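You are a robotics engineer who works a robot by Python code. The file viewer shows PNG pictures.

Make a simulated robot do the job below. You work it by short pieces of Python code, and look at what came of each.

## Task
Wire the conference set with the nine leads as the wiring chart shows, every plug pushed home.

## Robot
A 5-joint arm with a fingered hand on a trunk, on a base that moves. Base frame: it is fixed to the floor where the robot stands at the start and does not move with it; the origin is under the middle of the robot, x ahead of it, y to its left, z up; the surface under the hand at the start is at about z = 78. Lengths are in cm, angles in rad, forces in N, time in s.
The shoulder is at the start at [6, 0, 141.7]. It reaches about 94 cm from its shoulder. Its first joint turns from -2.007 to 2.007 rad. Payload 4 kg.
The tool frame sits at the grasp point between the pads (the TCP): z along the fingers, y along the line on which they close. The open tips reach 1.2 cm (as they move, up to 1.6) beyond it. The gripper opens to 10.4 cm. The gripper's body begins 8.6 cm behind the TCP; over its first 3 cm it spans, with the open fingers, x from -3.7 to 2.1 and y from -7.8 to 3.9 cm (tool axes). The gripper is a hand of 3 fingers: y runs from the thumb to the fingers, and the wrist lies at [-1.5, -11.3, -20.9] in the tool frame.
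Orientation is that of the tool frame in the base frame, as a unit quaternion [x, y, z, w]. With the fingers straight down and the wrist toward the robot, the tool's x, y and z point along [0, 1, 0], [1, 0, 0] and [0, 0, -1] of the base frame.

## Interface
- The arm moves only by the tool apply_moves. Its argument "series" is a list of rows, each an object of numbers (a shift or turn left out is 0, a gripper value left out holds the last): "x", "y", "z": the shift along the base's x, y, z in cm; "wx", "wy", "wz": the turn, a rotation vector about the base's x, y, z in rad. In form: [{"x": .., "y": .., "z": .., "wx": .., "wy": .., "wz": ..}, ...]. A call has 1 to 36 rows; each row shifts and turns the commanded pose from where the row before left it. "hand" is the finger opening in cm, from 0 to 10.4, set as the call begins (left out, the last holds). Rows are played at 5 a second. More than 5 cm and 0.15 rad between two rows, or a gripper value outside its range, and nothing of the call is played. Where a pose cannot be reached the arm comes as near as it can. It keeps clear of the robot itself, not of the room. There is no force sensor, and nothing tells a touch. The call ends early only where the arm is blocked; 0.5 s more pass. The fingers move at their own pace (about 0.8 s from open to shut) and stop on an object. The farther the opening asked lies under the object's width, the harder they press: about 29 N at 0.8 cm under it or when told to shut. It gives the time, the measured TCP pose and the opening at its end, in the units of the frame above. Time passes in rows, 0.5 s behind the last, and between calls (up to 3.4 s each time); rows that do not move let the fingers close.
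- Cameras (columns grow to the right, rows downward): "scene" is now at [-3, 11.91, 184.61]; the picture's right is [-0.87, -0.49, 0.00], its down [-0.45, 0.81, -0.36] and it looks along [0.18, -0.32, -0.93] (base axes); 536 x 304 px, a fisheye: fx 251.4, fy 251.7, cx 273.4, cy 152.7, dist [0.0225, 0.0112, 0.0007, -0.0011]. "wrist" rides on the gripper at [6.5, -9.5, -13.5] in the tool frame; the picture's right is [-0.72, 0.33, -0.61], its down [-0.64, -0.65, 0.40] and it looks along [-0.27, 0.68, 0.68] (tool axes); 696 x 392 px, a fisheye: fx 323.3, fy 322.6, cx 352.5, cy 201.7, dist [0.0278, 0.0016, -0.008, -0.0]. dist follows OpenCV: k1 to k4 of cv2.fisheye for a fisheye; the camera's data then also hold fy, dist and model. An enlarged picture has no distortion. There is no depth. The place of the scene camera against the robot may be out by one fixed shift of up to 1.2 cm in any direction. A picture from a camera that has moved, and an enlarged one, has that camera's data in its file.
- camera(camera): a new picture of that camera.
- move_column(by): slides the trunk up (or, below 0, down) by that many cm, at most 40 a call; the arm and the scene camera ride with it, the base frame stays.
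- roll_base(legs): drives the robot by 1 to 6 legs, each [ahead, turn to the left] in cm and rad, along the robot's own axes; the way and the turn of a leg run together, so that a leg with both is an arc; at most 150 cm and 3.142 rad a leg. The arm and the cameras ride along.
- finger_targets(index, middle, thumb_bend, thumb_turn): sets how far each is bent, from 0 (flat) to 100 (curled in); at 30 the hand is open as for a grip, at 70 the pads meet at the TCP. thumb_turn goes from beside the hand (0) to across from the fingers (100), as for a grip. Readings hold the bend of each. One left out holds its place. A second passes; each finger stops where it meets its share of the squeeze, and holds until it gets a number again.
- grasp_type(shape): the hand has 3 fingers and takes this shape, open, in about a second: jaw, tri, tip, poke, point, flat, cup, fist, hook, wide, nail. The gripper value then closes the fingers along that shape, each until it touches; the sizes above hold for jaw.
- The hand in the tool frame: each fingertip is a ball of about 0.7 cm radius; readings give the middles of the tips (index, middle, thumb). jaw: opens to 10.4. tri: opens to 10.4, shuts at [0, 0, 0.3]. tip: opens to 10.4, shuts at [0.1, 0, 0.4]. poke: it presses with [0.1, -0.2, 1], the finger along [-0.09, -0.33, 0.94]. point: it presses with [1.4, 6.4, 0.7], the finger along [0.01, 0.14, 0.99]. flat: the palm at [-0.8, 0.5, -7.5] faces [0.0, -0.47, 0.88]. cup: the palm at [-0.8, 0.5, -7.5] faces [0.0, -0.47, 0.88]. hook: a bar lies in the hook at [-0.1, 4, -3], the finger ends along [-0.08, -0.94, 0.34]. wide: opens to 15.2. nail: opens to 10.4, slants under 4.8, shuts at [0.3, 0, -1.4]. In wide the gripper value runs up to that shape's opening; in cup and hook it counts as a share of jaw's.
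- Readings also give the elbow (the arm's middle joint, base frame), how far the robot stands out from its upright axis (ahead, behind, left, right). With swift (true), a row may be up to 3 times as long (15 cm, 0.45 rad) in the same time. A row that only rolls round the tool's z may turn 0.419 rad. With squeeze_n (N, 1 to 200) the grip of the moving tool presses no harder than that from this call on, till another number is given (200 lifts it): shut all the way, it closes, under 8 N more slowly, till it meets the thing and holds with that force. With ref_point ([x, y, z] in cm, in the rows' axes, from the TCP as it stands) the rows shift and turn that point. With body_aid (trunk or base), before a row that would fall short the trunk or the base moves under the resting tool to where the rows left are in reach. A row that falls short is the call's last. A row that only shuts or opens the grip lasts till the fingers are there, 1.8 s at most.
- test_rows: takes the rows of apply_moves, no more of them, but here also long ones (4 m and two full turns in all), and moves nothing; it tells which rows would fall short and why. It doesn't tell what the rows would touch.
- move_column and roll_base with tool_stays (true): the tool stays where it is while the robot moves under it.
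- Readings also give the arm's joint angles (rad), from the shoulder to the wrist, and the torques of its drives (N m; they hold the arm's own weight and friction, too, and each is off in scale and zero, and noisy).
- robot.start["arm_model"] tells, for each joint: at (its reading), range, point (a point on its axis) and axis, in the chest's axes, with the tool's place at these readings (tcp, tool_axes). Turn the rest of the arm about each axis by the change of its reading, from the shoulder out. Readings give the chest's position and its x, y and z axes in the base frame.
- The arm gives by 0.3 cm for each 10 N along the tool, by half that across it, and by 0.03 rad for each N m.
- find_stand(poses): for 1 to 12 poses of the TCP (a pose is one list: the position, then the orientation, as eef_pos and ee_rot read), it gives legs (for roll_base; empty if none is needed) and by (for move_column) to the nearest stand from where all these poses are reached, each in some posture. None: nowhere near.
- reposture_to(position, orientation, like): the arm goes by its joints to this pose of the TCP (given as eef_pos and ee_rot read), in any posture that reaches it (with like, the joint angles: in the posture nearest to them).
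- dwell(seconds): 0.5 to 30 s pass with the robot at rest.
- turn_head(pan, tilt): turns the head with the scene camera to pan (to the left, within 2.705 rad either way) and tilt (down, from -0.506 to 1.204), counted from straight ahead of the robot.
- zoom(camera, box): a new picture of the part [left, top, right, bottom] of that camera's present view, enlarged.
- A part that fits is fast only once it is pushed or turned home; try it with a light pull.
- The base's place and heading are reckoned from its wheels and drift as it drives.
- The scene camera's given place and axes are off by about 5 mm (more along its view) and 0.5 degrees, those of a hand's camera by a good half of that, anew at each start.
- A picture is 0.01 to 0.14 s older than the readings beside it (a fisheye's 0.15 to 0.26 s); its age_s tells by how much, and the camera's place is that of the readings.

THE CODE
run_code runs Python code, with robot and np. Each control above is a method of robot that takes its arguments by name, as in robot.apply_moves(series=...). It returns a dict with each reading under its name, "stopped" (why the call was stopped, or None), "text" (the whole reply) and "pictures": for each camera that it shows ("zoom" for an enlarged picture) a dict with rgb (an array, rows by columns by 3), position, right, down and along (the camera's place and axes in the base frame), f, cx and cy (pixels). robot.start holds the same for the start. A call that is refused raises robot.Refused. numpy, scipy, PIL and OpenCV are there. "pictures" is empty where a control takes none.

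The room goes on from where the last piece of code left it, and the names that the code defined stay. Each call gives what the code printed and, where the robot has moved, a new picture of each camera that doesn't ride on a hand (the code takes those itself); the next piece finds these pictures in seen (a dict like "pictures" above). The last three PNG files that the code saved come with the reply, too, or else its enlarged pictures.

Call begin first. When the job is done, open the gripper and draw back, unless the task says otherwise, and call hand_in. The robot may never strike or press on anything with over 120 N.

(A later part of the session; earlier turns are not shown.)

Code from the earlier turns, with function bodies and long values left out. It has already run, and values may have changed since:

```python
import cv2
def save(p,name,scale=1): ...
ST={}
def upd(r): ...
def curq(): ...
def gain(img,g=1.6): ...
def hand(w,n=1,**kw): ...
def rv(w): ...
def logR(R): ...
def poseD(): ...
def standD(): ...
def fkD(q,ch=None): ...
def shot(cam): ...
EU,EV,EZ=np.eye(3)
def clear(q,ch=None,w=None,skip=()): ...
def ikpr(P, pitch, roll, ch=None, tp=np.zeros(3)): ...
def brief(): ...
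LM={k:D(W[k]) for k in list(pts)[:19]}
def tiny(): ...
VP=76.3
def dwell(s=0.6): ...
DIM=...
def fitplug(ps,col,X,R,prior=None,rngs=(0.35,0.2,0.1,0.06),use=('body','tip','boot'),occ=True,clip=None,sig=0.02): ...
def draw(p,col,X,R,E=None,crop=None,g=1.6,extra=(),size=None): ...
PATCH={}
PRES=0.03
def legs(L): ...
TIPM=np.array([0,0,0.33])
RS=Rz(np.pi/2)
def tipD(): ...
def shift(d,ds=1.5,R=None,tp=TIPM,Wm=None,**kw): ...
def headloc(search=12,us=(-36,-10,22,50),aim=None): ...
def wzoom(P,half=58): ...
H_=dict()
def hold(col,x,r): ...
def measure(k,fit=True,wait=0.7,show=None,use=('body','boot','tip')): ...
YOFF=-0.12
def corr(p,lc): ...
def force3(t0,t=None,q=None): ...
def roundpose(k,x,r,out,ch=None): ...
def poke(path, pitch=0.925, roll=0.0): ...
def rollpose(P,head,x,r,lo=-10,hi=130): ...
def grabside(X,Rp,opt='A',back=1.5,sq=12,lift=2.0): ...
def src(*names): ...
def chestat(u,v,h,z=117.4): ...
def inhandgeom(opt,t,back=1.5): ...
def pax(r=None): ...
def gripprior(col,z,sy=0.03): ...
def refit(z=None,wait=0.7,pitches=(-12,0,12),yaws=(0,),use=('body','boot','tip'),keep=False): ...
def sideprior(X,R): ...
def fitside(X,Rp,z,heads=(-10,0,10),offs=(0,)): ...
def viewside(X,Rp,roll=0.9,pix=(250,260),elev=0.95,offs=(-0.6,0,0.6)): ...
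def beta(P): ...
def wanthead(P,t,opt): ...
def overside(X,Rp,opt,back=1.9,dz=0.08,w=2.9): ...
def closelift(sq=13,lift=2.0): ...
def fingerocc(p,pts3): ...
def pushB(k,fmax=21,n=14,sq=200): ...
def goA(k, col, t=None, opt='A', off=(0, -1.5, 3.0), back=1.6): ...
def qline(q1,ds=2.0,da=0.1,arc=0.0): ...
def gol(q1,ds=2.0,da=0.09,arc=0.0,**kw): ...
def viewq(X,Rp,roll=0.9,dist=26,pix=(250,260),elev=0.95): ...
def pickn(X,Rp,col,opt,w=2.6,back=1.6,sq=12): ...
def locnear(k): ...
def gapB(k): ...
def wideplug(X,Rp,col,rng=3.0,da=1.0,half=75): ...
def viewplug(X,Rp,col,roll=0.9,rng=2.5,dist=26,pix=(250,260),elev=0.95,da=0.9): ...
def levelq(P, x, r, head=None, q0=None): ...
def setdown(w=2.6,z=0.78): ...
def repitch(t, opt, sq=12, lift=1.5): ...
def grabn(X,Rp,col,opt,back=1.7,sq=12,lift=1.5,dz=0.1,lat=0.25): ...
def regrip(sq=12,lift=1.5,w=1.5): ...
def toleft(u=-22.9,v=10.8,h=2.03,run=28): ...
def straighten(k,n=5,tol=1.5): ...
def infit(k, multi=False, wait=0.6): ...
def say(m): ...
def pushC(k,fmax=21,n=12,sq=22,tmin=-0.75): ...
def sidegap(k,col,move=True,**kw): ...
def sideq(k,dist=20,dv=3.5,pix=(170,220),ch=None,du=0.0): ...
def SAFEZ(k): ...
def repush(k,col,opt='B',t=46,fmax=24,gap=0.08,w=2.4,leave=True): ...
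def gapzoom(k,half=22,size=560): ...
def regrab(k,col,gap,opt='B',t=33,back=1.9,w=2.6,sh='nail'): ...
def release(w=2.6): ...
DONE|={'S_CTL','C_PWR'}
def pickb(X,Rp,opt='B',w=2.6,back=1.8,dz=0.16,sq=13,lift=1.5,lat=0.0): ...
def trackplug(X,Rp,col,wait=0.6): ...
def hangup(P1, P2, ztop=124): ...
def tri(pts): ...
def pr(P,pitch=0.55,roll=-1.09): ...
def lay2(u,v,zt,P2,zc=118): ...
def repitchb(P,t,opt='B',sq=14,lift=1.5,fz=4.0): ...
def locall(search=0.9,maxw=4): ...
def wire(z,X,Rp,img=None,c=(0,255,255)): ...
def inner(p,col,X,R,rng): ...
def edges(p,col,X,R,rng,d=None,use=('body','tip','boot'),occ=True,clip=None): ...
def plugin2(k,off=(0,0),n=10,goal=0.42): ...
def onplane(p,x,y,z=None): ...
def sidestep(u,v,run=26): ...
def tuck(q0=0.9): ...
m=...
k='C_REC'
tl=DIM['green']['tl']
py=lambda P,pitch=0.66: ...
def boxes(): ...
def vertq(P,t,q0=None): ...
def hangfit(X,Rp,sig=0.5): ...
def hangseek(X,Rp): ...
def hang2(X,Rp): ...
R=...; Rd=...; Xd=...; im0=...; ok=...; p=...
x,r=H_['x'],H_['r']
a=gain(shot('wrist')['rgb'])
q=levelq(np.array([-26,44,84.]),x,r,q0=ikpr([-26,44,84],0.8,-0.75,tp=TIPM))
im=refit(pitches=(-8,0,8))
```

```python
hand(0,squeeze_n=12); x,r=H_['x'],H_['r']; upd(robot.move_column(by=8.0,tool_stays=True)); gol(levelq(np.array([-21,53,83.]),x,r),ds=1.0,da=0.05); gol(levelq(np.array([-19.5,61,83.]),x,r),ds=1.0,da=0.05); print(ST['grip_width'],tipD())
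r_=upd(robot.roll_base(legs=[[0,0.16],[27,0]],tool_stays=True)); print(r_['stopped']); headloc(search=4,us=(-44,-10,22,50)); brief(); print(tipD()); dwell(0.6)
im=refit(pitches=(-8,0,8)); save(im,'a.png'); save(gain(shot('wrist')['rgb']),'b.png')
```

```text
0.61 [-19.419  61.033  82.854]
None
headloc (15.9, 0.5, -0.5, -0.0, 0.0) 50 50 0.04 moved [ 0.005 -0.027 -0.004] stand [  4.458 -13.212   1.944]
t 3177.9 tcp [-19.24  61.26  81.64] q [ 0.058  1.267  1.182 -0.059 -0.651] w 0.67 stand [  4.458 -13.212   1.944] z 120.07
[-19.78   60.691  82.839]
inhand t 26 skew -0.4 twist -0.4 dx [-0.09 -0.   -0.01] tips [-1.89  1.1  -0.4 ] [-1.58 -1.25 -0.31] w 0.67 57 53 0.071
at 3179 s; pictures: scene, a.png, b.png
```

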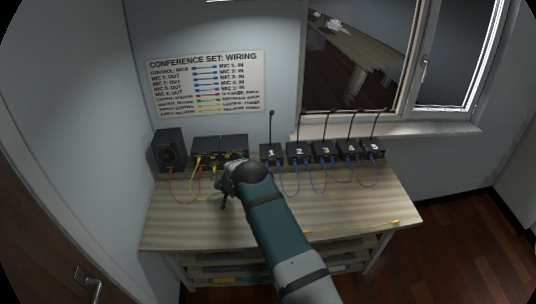

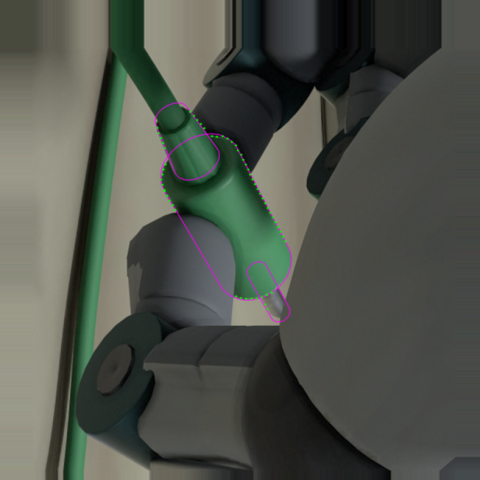

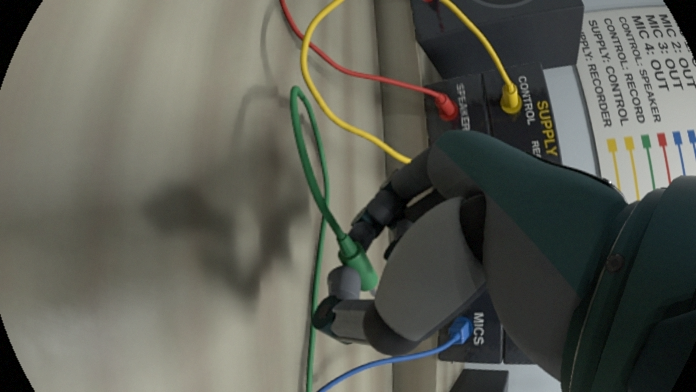

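```python
x,r=H_['x'],H_['r']; legs([[0,0.03]])
for i in range(3):
    s=standD(); hd=np.array([np.cos(s[2]),np.sin(s[2]),0]); d=min(9,(10.8-s[1])/hd[1]); gol(levelq(np.array([-18.5,62,84.])-hd*d/2,x,r),ds=1.0,da=0.05); legs([[d,0]])
headloc(search=4,us=(-44,-10,22,50)); brief(); upd(robot.move_column(by=4.0,tool_stays=True)); q=roundpose(k,x,r,tl+5)[0]; gol(q,ds=1.0,da=0.05); im=refit(pitches=(-8,0,8)); H_['r0']=H_['r'].copy()
q,e,ph,w=roundpose(k,H_['x'],H_['r'],0); print(q.round(2),ph,clear(q,skip=('tip',))); save(im,'a.png'); save(gain(shot('wrist')['rgb']),'b.png')
```

```text
headloc (11.7, 1.8, 0.0, -0.4, 0.0) 31 31 0.05 moved [-0.224  0.36  -0.   ] stand [-6.223 11.227  1.98 ]
t 3192.4 tcp [-19.97  66.98  82.88] q [ 0.166  0.934  2.084 -0.649 -0.688] w 0.67 stand [-6.223 11.227  1.98 ] z 120.12
inhand t 29 skew 0.8 twist -0.5 dx [ 0.04  0.05 -0.03] tips [-1.89  1.1  -0.45] [-1.62 -1.11 -0.34] w 0.66 50 49 0.095
[ 0.18  1.11  1.56  0.06 -1.63] -34.0 (0.61, 'mid', 'stack')
at 3199 s; pictures: scene, a.png, b.png
```

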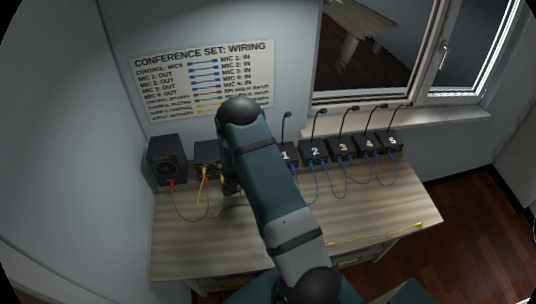

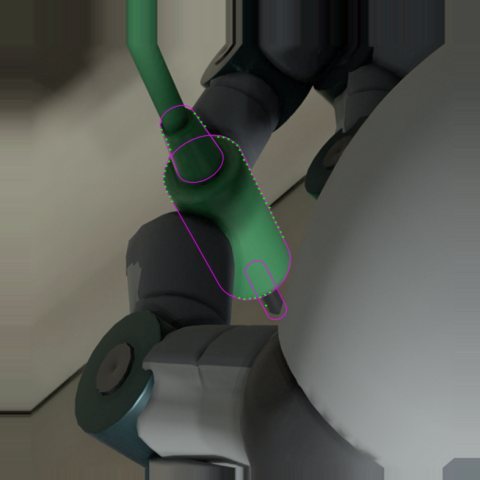

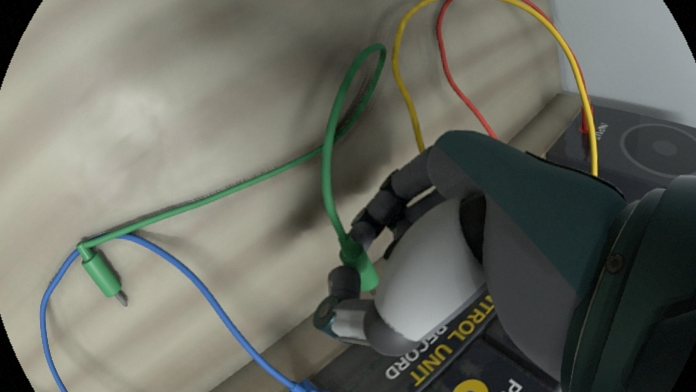

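```python
gol(roundpose(k,H_['x'],H_['r'],tl+1.6)[0],ds=0.8); m=measure(k); m=plugin2(k,goal=0.5); print(m.get('fail')); save(np.hstack([m['im0'],m['im']]),'a.png')
```

```text
Traceback (most recent call last):
  File "code256", line 1, in <module>
    gol(roundpose(k,H_['x'],H_['r'],tl+1.6)[0],ds=0.8); m=measure(k); m=plugin2(k,goal=0.5); print(m.get('fail')); save(np.hstack([m['im0'],m['im']]),'a.png')
                                                          ~~~~~~~^^^
RuntimeError: no landmarks
at 3201 s; pictures: scene, 4722_zoom.png, 4723_zoom.png
```

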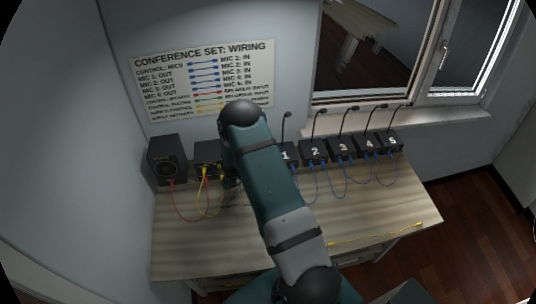

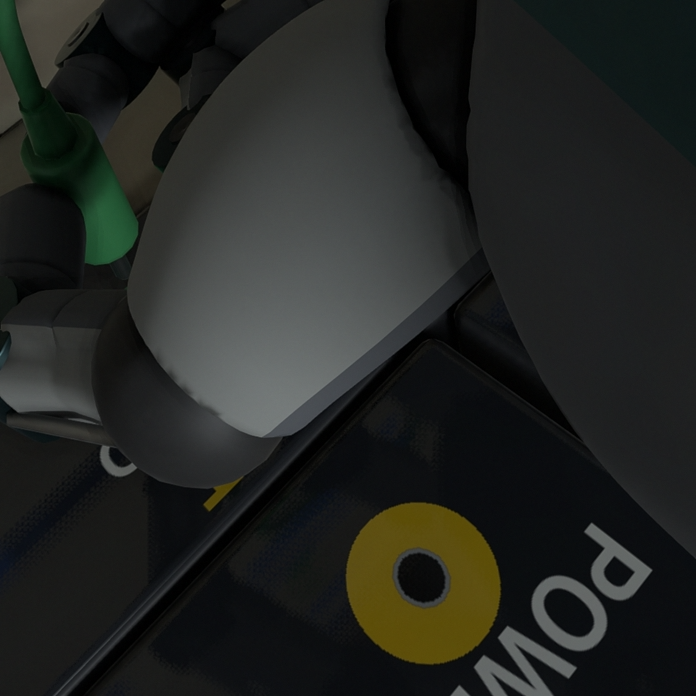

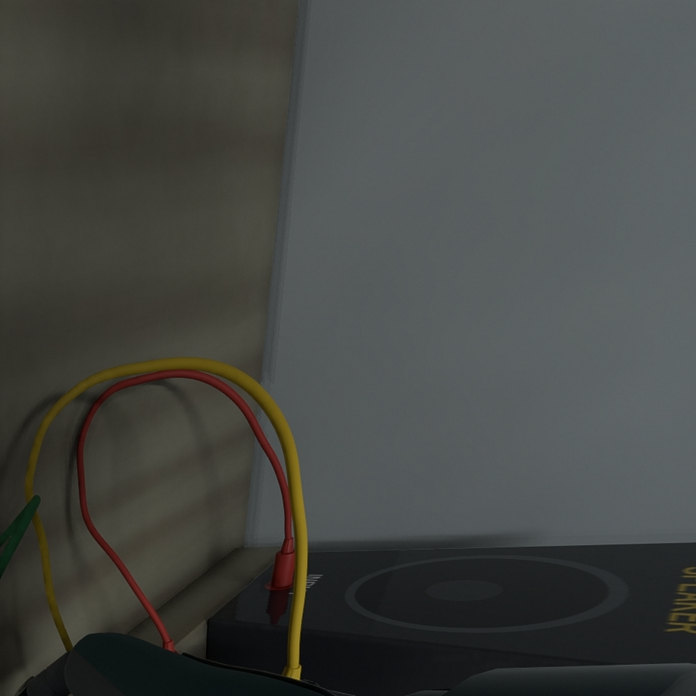

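```python
t_=open('/workdir/runs/start0/lib74.py').read().replace("    if best: H_['lcoff']=","""    if (best is None or best['n']<3) and o:
        ps=[corr(z,dict(M=None,tool=(pm+o[0],o[1]@Rm))) for z in zs]; os_=[a for p in ps for a in (findpatch(p,kk,0.45,0.75) for kk in pkeys() if np.linalg.norm(PATCH[kk]['P']-p['position'])<25) if a]
        if os_: lc=solveloc(os_,ps[0],0.1,0.002); lc['n1']=lc['n']; lc['n']=max(lc['n'],2); return lc
    if best and best['n']>=3: H_['lcoff']=""")
open('/workdir/runs/start0/lib77.py','w').write(t_); exec(t_)
offs=[]; tp=H_['x']+H_['r'][:,0]*tl; qa=curq()
for d in ([0,0.5,2.5],[0,0,1.5],[1,0,0],[-1,0,-1.5]):
    shift(d,ds=0.8,margin=0.4,Wm=np.diag([6,0.3,6])); dwell(0.7); H_.pop('lcoff',None); lc=locall(); pm,Rm=fkD(curq())
    if lc and lc['n']>=3: p2,R2=lc['tool']; offs.append((p2-pm,logR(R2@Rm.T))); print(d,lc['n'],lc['rms'],(p2+R2@tp-pm-Rm@tp).round(2),np.degrees(offs[-1][1]).round(2))
H_['lcoff']=(np.mean([o[0] for o in offs],0),rv(np.mean([o[1] for o in offs],0))); shift([0,-0.2,-2.5],ds=0.8,margin=0.4,Wm=np.diag([6,0.3,6])); m=measure(k); print(m['lc']['keys']); save(m['im'],'a.png')
```

```text
[0, 0.5, 2.5] 5 0.02 [ 0.06  0.15 -0.05] [0.16 0.13 0.2 ]
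[0, 0, 1.5] 7 0.01 [ 0.13  0.16 -0.06] [0.15 0.1  0.14]
[1, 0, 0] 4 0.02 [0.06 0.2  0.05] [0.16 0.09 0.06]
[-1, 0, -1.5] 5 0.02 [ 0.13  0.14 -0.05] [0.06 0.13 0.12]
Traceback (most recent call last):
  File "code257", line 10, in <module>
    H_['lcoff']=(np.mean([o[0] for o in offs],0),rv(np.mean([o[1] for o in offs],0))); shift([0,-0.2,-2.5],ds=0.8,margin=0.4,Wm=np.diag([6,0.3,6])); m=measure(k); print(m['lc']['keys']); save(m['im'],'a.png')
                                                                                                                                                       ~~~~~~~^^^
RuntimeError: no landmarks
at 3209 s; pictures: scene, 4745_zoom.png, 4748_zoom.png, 4749_zoom.png
```

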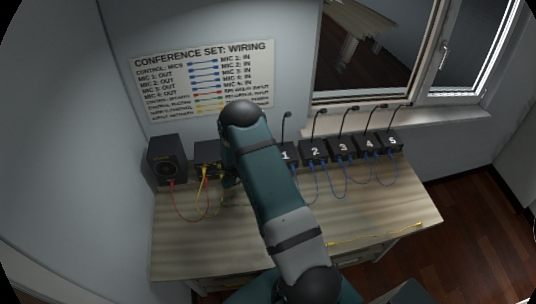

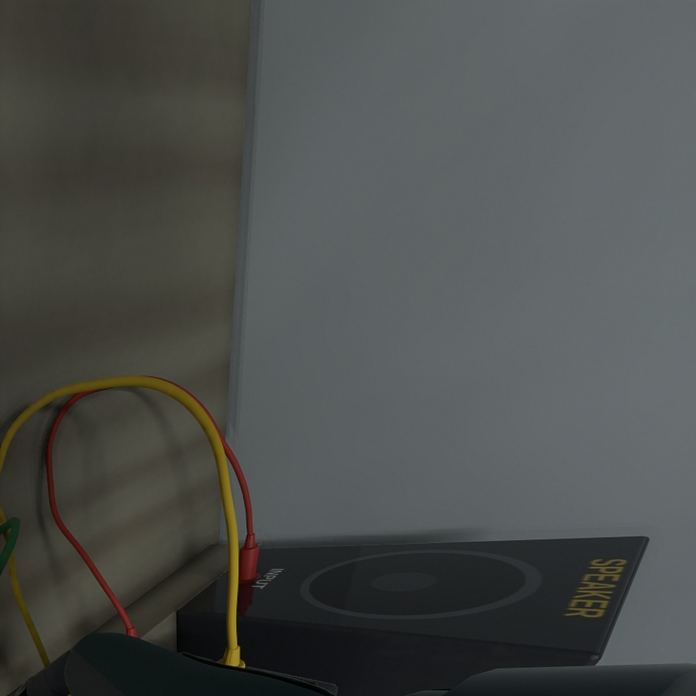

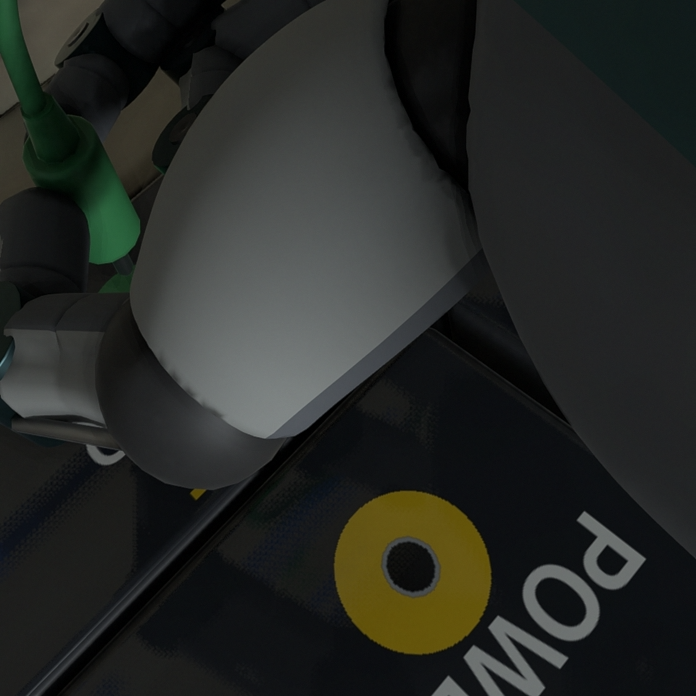

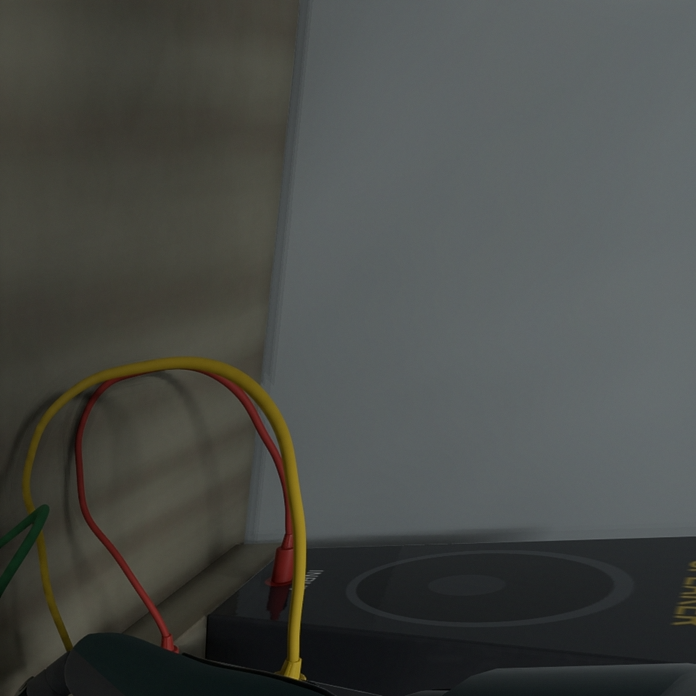

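```python
print({a:(np.shape(b) if a=='T' else b) for a,b in PATCH['R_PWR'].items()},PRES)
for kk in ('R_PWR','R_IN','S_REC'):
    Pa=PATCH[kk]; T=Pa['T']; n=int(round(0.6/PRES)); a,b=(T.shape[0]-2*n)//2,(T.shape[1]-2*n)//2; T2=T[a:T.shape[0]-a,b:T.shape[1]-b].copy()
    PATCH[kk+'_s']=dict(Pa,T=T2,w=T2.shape[1]*PRES,h=T2.shape[0]*PRES)
def pkeys(): return [k for k in PATCH if k not in DONE and not(k.endswith('_s') and k[:-2] in DONE)]
m=measure(k); print(m['lc']['keys']); save(m['im'],'a.png')
```

```text
{'P': array([-19.  ,  76.3 ,  91.36]), 'w': 2.58, 'h': 2.28, 'T': (76, 86)} 0.03
C_REC du -0.09 dz -0.02 depth -0.98 gap 2.32 | yaw 2.0 pitch -2.5 roll -33.9 | slip [0.03 0.06 0.01] n 50 0.04 loc 2 0.0 [0.   0.01 0.02] w 0.69
['R_PWR_s']
at 3210 s; pictures: scene, a.png
```

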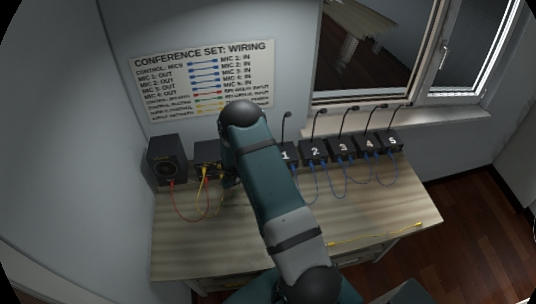

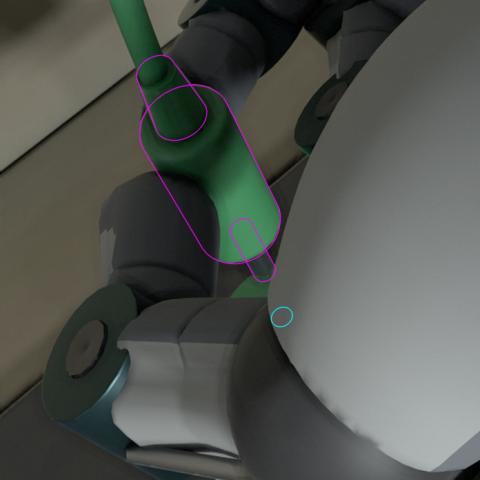

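```python
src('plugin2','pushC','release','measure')
brief()
```

```text
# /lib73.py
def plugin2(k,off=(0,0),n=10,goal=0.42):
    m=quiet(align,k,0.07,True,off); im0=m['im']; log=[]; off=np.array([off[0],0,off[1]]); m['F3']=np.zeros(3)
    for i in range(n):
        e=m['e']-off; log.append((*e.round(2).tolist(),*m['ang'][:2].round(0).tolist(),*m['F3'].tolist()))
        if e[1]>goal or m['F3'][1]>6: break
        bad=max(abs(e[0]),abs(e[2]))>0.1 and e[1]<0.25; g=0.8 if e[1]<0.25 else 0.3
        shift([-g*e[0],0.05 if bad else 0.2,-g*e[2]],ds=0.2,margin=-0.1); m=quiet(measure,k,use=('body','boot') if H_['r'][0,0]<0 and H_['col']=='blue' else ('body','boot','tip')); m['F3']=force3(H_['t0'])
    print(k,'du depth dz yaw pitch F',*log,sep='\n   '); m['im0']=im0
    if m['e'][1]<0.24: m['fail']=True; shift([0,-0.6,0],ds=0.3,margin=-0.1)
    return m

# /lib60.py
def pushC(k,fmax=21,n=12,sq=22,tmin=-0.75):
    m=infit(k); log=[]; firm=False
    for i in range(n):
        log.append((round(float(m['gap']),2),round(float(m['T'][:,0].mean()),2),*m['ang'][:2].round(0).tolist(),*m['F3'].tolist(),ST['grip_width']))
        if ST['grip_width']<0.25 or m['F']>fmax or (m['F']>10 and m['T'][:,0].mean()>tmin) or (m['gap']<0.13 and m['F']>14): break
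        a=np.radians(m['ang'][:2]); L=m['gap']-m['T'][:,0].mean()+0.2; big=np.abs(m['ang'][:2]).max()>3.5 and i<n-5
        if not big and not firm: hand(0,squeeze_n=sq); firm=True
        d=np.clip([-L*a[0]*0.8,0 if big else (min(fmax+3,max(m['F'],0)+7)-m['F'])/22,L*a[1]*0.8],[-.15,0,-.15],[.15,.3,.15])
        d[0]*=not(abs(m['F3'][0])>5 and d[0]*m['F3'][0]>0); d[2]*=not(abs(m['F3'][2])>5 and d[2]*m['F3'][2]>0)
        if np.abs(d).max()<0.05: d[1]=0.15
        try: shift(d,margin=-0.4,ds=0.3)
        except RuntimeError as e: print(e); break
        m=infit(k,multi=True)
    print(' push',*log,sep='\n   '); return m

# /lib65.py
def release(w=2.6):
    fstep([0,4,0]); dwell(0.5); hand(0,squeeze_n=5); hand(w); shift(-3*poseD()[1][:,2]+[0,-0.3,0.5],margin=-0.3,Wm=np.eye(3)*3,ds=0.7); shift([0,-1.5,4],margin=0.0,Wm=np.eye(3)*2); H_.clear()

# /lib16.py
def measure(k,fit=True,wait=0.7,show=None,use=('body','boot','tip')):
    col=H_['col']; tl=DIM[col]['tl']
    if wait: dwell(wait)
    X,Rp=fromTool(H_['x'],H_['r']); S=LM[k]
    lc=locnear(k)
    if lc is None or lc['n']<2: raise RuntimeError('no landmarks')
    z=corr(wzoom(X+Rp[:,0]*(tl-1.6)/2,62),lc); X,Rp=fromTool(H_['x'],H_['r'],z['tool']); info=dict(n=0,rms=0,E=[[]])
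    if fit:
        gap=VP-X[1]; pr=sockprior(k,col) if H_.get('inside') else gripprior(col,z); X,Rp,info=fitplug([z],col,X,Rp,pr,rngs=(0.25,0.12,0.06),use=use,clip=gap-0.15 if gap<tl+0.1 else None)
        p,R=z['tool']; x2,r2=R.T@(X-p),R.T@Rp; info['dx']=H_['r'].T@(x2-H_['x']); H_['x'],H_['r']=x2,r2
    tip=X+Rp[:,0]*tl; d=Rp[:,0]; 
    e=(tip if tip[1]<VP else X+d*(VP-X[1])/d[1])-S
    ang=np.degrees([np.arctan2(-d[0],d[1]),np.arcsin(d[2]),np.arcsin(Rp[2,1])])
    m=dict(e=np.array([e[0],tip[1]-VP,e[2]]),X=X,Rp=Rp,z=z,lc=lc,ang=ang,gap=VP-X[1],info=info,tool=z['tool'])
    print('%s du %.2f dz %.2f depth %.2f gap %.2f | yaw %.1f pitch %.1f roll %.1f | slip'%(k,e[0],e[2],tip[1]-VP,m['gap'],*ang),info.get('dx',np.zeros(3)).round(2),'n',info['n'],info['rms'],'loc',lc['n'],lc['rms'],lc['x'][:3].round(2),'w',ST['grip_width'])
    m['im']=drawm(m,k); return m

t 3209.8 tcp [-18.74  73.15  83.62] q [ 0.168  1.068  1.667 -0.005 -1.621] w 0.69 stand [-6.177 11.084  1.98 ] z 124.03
at 3210 s; pictures: none, as the robot has not moved
```

```python
m=plugin2(k,goal=0.5)
print(m.get('fail'))
save(m['im'],'a.png')
```

```text
C_REC
   du depth dz yaw pitch F
   (-0.03, -0.23, 0.06, 0.0, 0.0, 0.0, 0.0, 0.0)
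   (0.05, -0.06, 0.01, -1.0, -1.0, -0.1, 0.1, 0.2)
   (-0.02, 0.25, 0.03, -2.0, 1.0, -0.2, 0.2, -0.4)
   (0.01, 0.28, 0.08, 0.0, 2.0, -0.0, 0.8, 0.5)
   (0.01, 0.27, 0.12, -2.0, -1.0, -0.0, 2.8, 0.7)
   (0.02, 0.26, 0.11, -2.0, 1.0, -0.1, 3.4, 0.2)
   (-0.4, 0.35, 0.41, 2.0, 6.0, -1.9, 1.7, 1.6)
   (-0.49, 0.54, 0.74, 4.0, 11.0, -1.6, 1.2, 1.5)
None
at 3222 s; pictures: scene, a.png
```

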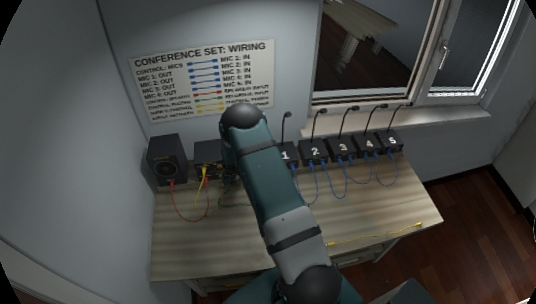

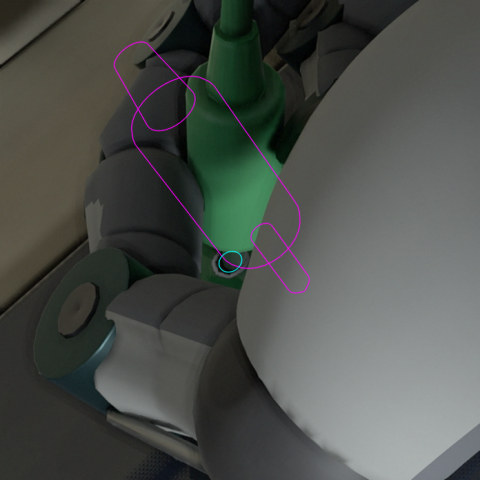

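```python
brief()
r=robot.camera(camera='wrist'); save(r['pictures']['wrist']['rgb'],'b.png')
save(m['im0'],'a.png')
z=wzoom(LM[k]+[0,-1.2,0],80); save(gain(z['rgb']) if 'gain' in globals() else z['rgb'],'c.png')
print(H_.keys())
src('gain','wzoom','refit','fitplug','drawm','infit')
```

```text
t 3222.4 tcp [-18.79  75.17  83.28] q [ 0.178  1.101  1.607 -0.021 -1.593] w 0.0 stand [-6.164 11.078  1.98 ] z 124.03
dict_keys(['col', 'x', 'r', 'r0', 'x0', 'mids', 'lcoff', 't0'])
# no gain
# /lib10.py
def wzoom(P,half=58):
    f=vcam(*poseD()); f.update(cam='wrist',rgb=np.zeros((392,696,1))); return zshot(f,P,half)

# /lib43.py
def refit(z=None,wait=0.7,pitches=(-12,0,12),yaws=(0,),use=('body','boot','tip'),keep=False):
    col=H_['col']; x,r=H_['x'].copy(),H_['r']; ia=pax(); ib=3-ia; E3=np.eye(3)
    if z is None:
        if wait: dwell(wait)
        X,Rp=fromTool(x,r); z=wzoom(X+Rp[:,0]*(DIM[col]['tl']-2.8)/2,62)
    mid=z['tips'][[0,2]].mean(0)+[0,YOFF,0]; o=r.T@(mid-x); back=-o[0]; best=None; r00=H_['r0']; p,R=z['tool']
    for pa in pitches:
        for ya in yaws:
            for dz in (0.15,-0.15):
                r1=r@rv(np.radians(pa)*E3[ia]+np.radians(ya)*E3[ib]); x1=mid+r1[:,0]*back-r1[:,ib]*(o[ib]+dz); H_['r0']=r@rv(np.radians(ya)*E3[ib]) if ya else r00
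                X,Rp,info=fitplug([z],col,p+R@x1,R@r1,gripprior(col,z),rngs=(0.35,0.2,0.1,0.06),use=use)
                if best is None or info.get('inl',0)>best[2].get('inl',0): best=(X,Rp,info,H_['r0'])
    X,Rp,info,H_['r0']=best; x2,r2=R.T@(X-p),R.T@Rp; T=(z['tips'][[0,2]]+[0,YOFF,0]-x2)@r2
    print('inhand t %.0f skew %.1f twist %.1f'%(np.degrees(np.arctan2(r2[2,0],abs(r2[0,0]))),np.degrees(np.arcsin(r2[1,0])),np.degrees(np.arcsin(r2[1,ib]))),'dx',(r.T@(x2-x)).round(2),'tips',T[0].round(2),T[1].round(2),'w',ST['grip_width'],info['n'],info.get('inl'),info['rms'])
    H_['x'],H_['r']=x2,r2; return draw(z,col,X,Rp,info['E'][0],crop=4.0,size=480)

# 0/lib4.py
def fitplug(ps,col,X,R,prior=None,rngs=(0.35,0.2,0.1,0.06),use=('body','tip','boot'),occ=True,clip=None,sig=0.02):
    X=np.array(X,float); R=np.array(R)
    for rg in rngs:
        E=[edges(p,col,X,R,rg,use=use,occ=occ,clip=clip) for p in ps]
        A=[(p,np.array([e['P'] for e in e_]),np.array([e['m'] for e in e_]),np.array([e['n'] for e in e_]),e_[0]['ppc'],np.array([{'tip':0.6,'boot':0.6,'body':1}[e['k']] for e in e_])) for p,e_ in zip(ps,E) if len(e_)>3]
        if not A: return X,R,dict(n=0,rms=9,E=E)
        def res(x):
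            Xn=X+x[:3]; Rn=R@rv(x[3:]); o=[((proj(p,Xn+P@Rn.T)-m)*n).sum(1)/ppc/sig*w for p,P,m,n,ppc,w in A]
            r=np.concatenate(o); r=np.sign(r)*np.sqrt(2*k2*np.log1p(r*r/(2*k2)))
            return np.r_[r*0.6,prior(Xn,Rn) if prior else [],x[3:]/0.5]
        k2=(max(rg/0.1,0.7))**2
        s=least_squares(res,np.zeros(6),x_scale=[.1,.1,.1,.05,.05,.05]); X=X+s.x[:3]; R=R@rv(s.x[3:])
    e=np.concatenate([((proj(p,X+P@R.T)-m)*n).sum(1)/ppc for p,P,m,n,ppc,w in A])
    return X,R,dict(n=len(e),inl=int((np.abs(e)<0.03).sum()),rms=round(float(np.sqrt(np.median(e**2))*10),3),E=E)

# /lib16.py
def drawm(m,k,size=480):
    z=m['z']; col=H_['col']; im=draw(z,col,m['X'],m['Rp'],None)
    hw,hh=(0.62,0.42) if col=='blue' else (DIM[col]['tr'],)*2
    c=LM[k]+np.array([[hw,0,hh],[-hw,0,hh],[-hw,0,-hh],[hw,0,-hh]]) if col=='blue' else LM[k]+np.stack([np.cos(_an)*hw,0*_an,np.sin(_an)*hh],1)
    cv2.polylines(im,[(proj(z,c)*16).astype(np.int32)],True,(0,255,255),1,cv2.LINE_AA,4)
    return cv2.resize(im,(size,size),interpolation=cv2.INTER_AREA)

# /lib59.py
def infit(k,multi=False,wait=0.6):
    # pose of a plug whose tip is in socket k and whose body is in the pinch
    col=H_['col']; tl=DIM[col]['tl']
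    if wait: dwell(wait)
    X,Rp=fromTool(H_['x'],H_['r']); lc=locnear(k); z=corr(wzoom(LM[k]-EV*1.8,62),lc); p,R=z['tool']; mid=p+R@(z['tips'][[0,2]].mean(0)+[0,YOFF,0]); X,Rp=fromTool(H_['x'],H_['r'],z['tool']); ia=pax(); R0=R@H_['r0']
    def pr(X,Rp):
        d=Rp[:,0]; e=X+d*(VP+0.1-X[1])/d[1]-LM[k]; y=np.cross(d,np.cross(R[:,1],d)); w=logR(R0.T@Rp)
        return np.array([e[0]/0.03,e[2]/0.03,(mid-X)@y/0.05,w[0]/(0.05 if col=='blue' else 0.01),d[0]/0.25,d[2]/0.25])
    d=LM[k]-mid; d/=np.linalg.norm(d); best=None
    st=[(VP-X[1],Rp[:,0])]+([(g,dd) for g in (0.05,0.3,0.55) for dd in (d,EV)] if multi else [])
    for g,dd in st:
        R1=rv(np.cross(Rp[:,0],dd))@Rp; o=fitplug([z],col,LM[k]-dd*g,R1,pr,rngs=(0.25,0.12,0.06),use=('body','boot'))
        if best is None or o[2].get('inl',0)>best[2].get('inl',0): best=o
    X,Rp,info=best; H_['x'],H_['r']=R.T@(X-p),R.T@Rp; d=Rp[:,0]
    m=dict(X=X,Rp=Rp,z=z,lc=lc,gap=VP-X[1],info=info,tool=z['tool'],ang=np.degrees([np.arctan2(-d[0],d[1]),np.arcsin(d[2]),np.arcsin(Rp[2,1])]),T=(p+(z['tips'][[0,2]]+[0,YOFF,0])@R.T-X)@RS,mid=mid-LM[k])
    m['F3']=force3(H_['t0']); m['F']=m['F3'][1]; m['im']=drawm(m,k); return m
at 3222 s; pictures: b.png, a.png, c.png
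```

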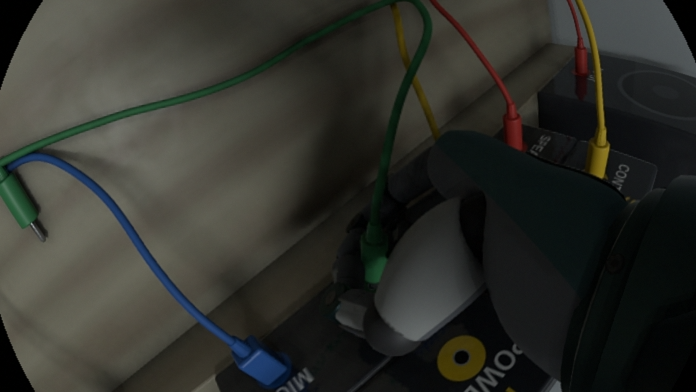

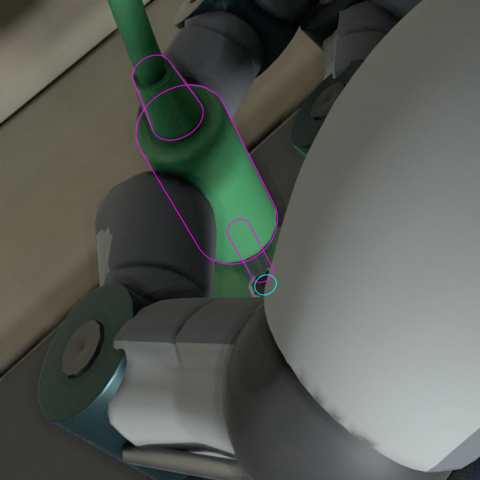

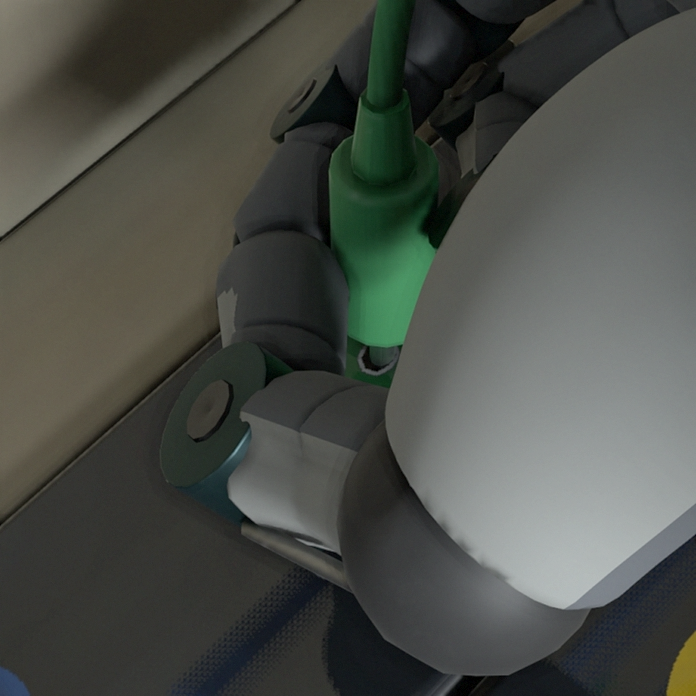

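```python
def anyfit(k,pitches=(-40,-30,-20,-10,0,10),yaws=(-25,-12,0,12,25),gaps=(0.7,1.1),z=None):
    col=H_['col'] if 'col' in H_ else 'green'; lc=locnear(k)
    if z is None: z=corr(wzoom(LM[k]-EV*1.8,62),lc)
    out=[]
    for pa in pitches:
        for ya in yaws:
            for g in gaps:
                d=np.array([-np.sin(np.radians(ya))*np.cos(np.radians(pa)),np.cos(np.radians(ya))*np.cos(np.radians(pa)),np.sin(np.radians(pa))]); R1=rv(np.cross(EV,d))@RS
                def pr_(X,Rp):
                    d=Rp[:,0]; e=X+d*(VP+0.1-X[1])/d[1]-LM[k]; return np.array([e[0]/0.08,e[2]/0.08,logR(R1.T@Rp)[0]/0.02])
                o=fitplug([z],col,LM[k]-d*g,R1,pr_,rngs=(0.25,0.12,0.06),use=('body','boot'),occ=False)
                d2=o[1][:,0]; out.append((o[2].get('inl',0),round(float(VP-o[0][1]),2),round(float(np.degrees(np.arctan2(-d2[0],d2[1])))),round(float(np.degrees(np.arcsin(d2[2])))),o))
    out.sort(key=lambda t:-t[0]); print([t[:4] for t in out[:8]]); return out[0][4],z
print(RS, DIM['green'])
o,z=anyfit(k)
im=draw(z,'green',o[0],o[1],o[2]['E'][0]); save(im,'a.png')
p,R=z['tool']; T=p+(z['tips']+[0,YOFF,0])@R.T; print('tips rel socket',(T-LM[k]).round(2)); print('tips in plug',((T-o[0])@o[1]).round(2)); print(R.round(2)); print(force3(H_['t0']))
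tiny()
```

```text
[[ 0. -1.  0.]
 [ 1.  0.  0.]
 [ 0.  0.  1.]] {'L': 2.68, 'R': 0.645, 'r': 0.12, 'tl': 1.342, 'tr': 0.178, 'bl': 1.0, 'b0': 0.37, 'b1': 0.26, 'ch': 0.16}
[(47, 0.85, -18, -8), (47, 0.94, -16, -9), (45, 0.91, -17, -9), (29, -0.1, -19, 2), (28, 0.43, -50, 38), (27, 0.26, -31, 14), (25, 1.11, -11, -14), (23, 1.37, -16, -9)]
tips rel socket [[-0.09 -2.21 -0.94]
 [-2.5  -3.19  2.82]
 [ 0.68 -2.21 -0.19]]
tips in plug [[-1.09 -0.53 -1.23]
 [-3.28  1.34  2.32]
 [-0.96 -1.29 -0.49]]
[[ 0.23 -0.83  0.5 ]
 [-0.87  0.06  0.49]
 [-0.44 -0.55 -0.71]]
[-1.6  1.2  1.5]
at 3222 s; pictures: a.png, t.png
```

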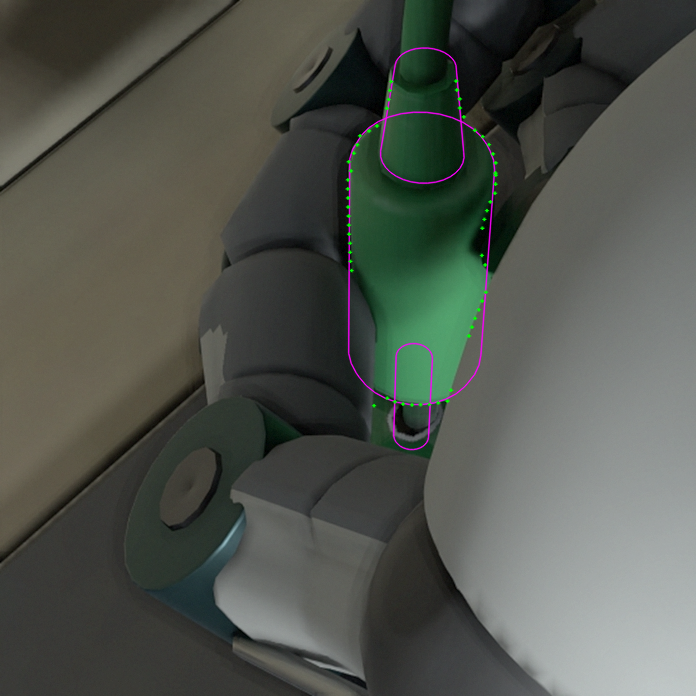

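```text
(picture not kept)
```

```python
def trackfit(k,o,show=True,rngs=(0.3,0.15,0.08,0.05)):
    col=H_.get('col','green'); dwell(0.6); lc=locnear(k); z=corr(wzoom(LM[k]-EV*1.8,62),lc); best=None
    d0=o[1][:,0]; g0=VP-o[0][1]
    for dy,dp in ((0,0),(9,0),(0,9),(9,9),(0,20),(18,9),(18,20),(-9,0),(0,-9)):
        ya=np.arctan2(-d0[0],d0[1])+np.radians(dy); pa=np.arcsin(d0[2])+np.radians(dp)
        d=np.array([-np.sin(ya)*np.cos(pa),np.cos(ya)*np.cos(pa),np.sin(pa)]); R1=rv(np.cross(EV,d))@RS
        def pr_(X,Rp):
            d=Rp[:,0]; e=X+d*(VP+0.1-X[1])/d[1]-LM[k]; return np.array([e[0]/0.06,e[2]/0.06,logR(R1.T@Rp)[0]/0.02])
        o2=fitplug([z],col,LM[k]-d*g0/d[1],R1,pr_,rngs=rngs,use=('body','boot'),occ=False)
        if best is None or o2[2].get('inl',0)>best[2].get('inl',0): best=o2
    o=best; d2=o[1][:,0]; p,R=z['tool']; T=p+(z['tips'][[0,2]]+[0,YOFF,0])@R.T; Tp=(T-o[0])@o[1]; mid=T.mean(0); a=o[0]+d2*((mid-o[0])@d2)
    print('gap %.2f yaw %.0f pitch %.0f inl %d'%(VP-o[0][1],np.degrees(np.arctan2(-d2[0],d2[1])),np.degrees(np.arcsin(d2[2])),o[2].get('inl',0)),'tips',Tp.round(2).tolist(),'axis-mid(tool)',(R.T@(a-mid)).round(2),'w',ST['grip_width'],'F',force3(H_['t0']) if 't0' in H_ else '')
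    im=draw(z,col,o[0],o[1],o[2]['E'][0]); return o,cv2.resize(im,(420,420),interpolation=cv2.INTER_AREA),a-mid
ims=[]
for i in range(2):
    shift([0.25,0,-0.15],ds=0.2,margin=-0.2); o,im,dd=trackfit(k,o); ims.append(im)
save(np.hstack(ims),'a.png')
```

```text
gap 0.92 yaw -12 pitch -4 inl 50 tips [[-1.15, -0.7, -1.29], [-0.89, -1.33, -0.55]] axis-mid(tool) [-0.86  0.33 -1.01] w 0.0 F [-0.6  0.4  0.4]
gap 1.06 yaw -5 pitch -3 inl 51 tips [[-1.09, -0.64, -1.52], [-0.91, -1.34, -0.77]] axis-mid(tool) [-0.87  0.2  -1.22] w 0.0 F [-0.1 -0.2  0.5]
at 3225 s; pictures: scene, a.png
```

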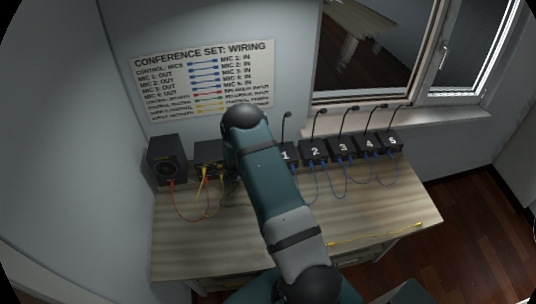

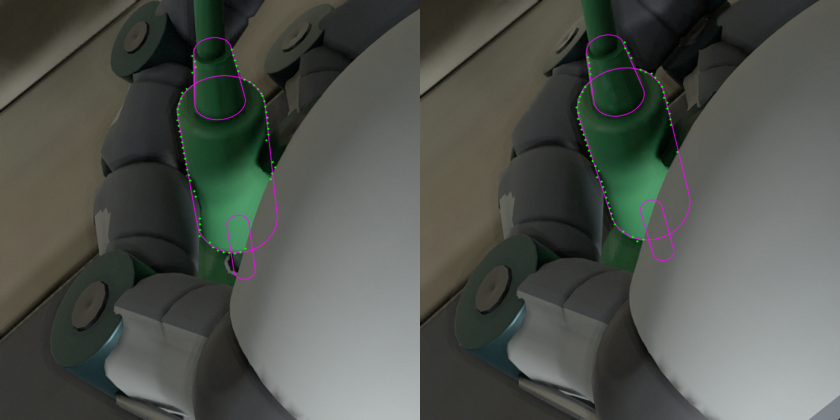

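```python
ims=[]
for i in range(2):
    shift([0.03,0.2,-0.02],ds=0.2,margin=-0.2); o,im,dd=trackfit(k,o); ims.append(im)
save(np.hstack(ims),'a.png'); print(clear(curq()))
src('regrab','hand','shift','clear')
```

```text
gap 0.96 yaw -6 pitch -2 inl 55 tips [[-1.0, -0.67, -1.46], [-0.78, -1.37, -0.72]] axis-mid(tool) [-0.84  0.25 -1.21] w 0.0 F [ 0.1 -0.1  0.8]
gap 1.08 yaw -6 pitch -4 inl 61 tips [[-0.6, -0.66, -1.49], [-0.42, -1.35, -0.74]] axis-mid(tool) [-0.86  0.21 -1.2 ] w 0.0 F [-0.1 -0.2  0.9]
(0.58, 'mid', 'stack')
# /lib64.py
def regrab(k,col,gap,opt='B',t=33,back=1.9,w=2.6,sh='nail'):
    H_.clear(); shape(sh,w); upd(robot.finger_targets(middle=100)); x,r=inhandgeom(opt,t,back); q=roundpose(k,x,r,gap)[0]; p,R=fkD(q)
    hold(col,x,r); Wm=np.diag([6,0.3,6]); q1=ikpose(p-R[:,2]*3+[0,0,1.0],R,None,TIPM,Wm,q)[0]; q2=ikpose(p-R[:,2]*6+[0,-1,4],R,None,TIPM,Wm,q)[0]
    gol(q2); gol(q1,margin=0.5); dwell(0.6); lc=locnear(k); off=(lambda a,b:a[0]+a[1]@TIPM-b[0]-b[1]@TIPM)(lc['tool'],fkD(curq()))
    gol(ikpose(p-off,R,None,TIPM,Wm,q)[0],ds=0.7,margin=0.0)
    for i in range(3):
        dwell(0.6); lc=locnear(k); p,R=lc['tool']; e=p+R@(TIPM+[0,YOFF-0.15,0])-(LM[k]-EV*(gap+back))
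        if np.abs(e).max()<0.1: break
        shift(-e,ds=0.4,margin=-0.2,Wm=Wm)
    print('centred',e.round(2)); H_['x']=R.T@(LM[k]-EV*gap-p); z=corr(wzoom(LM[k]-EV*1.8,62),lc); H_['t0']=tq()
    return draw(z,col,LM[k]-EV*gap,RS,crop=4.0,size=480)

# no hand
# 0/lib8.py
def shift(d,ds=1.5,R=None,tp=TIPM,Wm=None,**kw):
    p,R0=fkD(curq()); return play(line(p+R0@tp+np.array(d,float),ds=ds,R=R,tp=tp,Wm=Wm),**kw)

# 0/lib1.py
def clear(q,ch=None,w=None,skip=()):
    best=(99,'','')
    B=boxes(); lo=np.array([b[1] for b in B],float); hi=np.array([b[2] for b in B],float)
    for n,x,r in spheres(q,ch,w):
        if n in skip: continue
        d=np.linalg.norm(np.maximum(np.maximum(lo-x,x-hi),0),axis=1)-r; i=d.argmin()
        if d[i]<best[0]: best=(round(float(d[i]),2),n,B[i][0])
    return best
at 3228 s; pictures: scene, a.png
```

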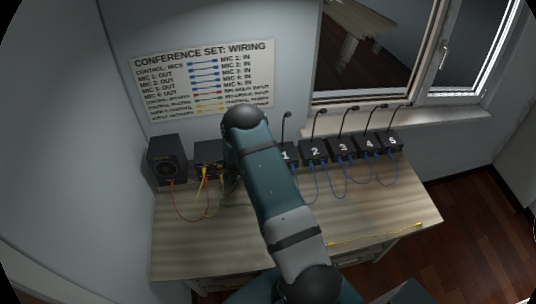

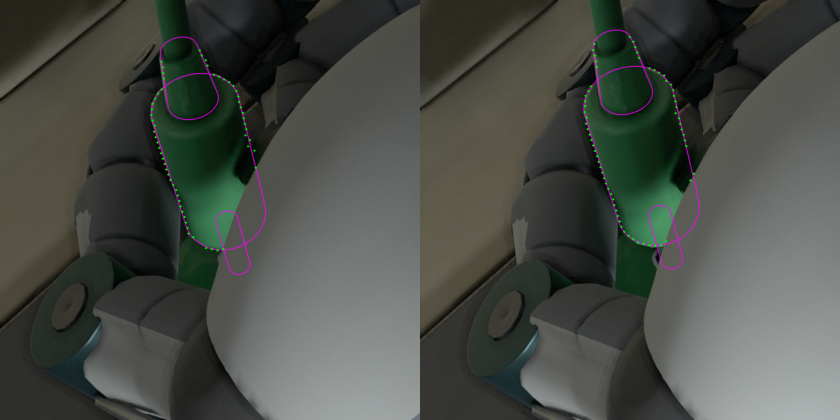

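```python
ims=[]
Rt=poseD()[1]
for w_,dz_ in ((0.45,0.55),(0.85,0.5)):
    hand(w_,squeeze_n=8); shift(-Rt[:,2]*dz_,ds=0.3,margin=-0.2); o,im,dd=trackfit(k,o); ims.append(im)
save(np.hstack(ims),'a.png'); print(clear(curq()))
```

```text
gap 1.31 yaw -6 pitch 2 inl 68 tips [[-0.75, 0.34, -1.29], [-0.56, -1.22, -0.07]] axis-mid(tool) [-0.42 -0.   -0.69] w 0.67 F [-0.2  0.6 -0.4]
gap 1.72 yaw -11 pitch -10 inl 60 tips [[-0.29, 0.53, -1.4], [-0.33, -1.32, -0.0]] axis-mid(tool) [-0.56 -0.07 -0.58] w 0.82 F [-0.2  0.2  0.2]
(1.19, 'mid', 'stack')
at 3233 s; pictures: scene, a.png
```

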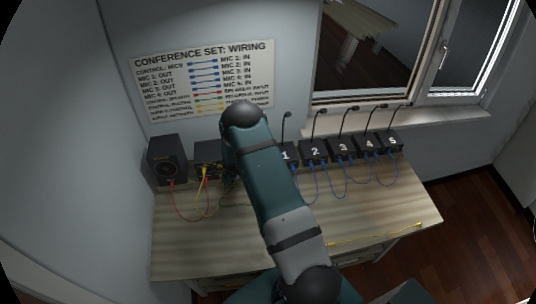

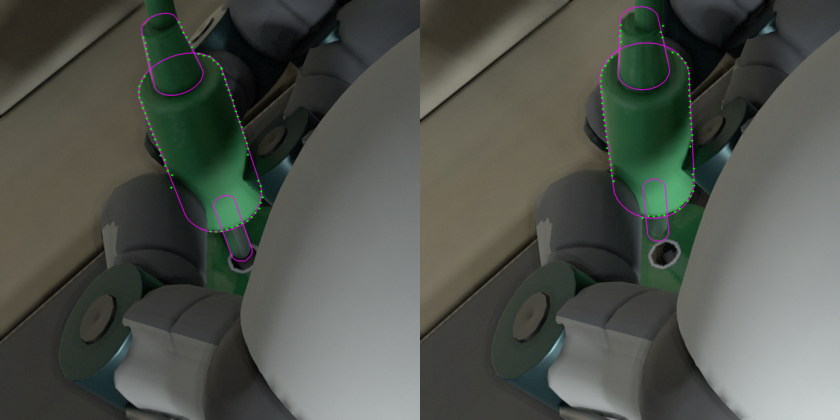

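```python
hand(0,squeeze_n=8); dwell(0.6); brief()
X,Rp=o[0],o[1]; p,R=poseD(); 
lc=locnear(k); p,R=lc['tool']; H_['x'],H_['r']=R.T@(X-p),R.T@Rp; H_['r0']=H_['r'].copy()
im=refit(pitches=(-20,-10,0,10,20),yaws=(-10,0,10)); save(im,'a.png')
r=robot.camera(camera='wrist'); save(r['pictures']['wrist']['rgb'],'b.png')
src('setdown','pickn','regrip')
```

```text
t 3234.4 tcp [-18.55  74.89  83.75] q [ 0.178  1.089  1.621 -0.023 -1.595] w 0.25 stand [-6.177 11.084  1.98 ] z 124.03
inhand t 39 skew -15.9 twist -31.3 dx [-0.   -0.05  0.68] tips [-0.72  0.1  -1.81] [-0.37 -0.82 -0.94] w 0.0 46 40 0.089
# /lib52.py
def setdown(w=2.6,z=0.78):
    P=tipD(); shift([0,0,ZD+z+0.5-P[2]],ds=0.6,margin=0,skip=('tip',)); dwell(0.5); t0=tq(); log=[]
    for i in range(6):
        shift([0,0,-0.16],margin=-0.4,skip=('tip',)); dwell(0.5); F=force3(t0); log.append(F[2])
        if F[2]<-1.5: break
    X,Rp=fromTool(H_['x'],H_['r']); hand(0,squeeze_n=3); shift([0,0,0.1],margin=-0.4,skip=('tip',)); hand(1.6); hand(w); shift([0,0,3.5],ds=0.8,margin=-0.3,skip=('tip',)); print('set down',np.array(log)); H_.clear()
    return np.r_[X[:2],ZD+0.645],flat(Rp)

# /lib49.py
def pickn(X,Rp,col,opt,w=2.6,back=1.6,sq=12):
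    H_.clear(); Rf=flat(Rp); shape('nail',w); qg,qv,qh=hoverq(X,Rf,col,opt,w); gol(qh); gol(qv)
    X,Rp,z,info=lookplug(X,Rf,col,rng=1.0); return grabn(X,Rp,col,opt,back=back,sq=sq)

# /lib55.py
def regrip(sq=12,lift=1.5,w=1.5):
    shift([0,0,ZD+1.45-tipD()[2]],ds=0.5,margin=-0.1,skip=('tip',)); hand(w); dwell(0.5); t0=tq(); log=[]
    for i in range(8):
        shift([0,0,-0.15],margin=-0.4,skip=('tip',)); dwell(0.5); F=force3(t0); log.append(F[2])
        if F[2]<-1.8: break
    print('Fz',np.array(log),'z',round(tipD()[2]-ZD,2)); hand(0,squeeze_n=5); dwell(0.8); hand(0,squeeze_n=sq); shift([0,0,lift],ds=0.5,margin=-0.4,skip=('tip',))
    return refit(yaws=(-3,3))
at 3235 s; pictures: scene, a.png, b.png
```

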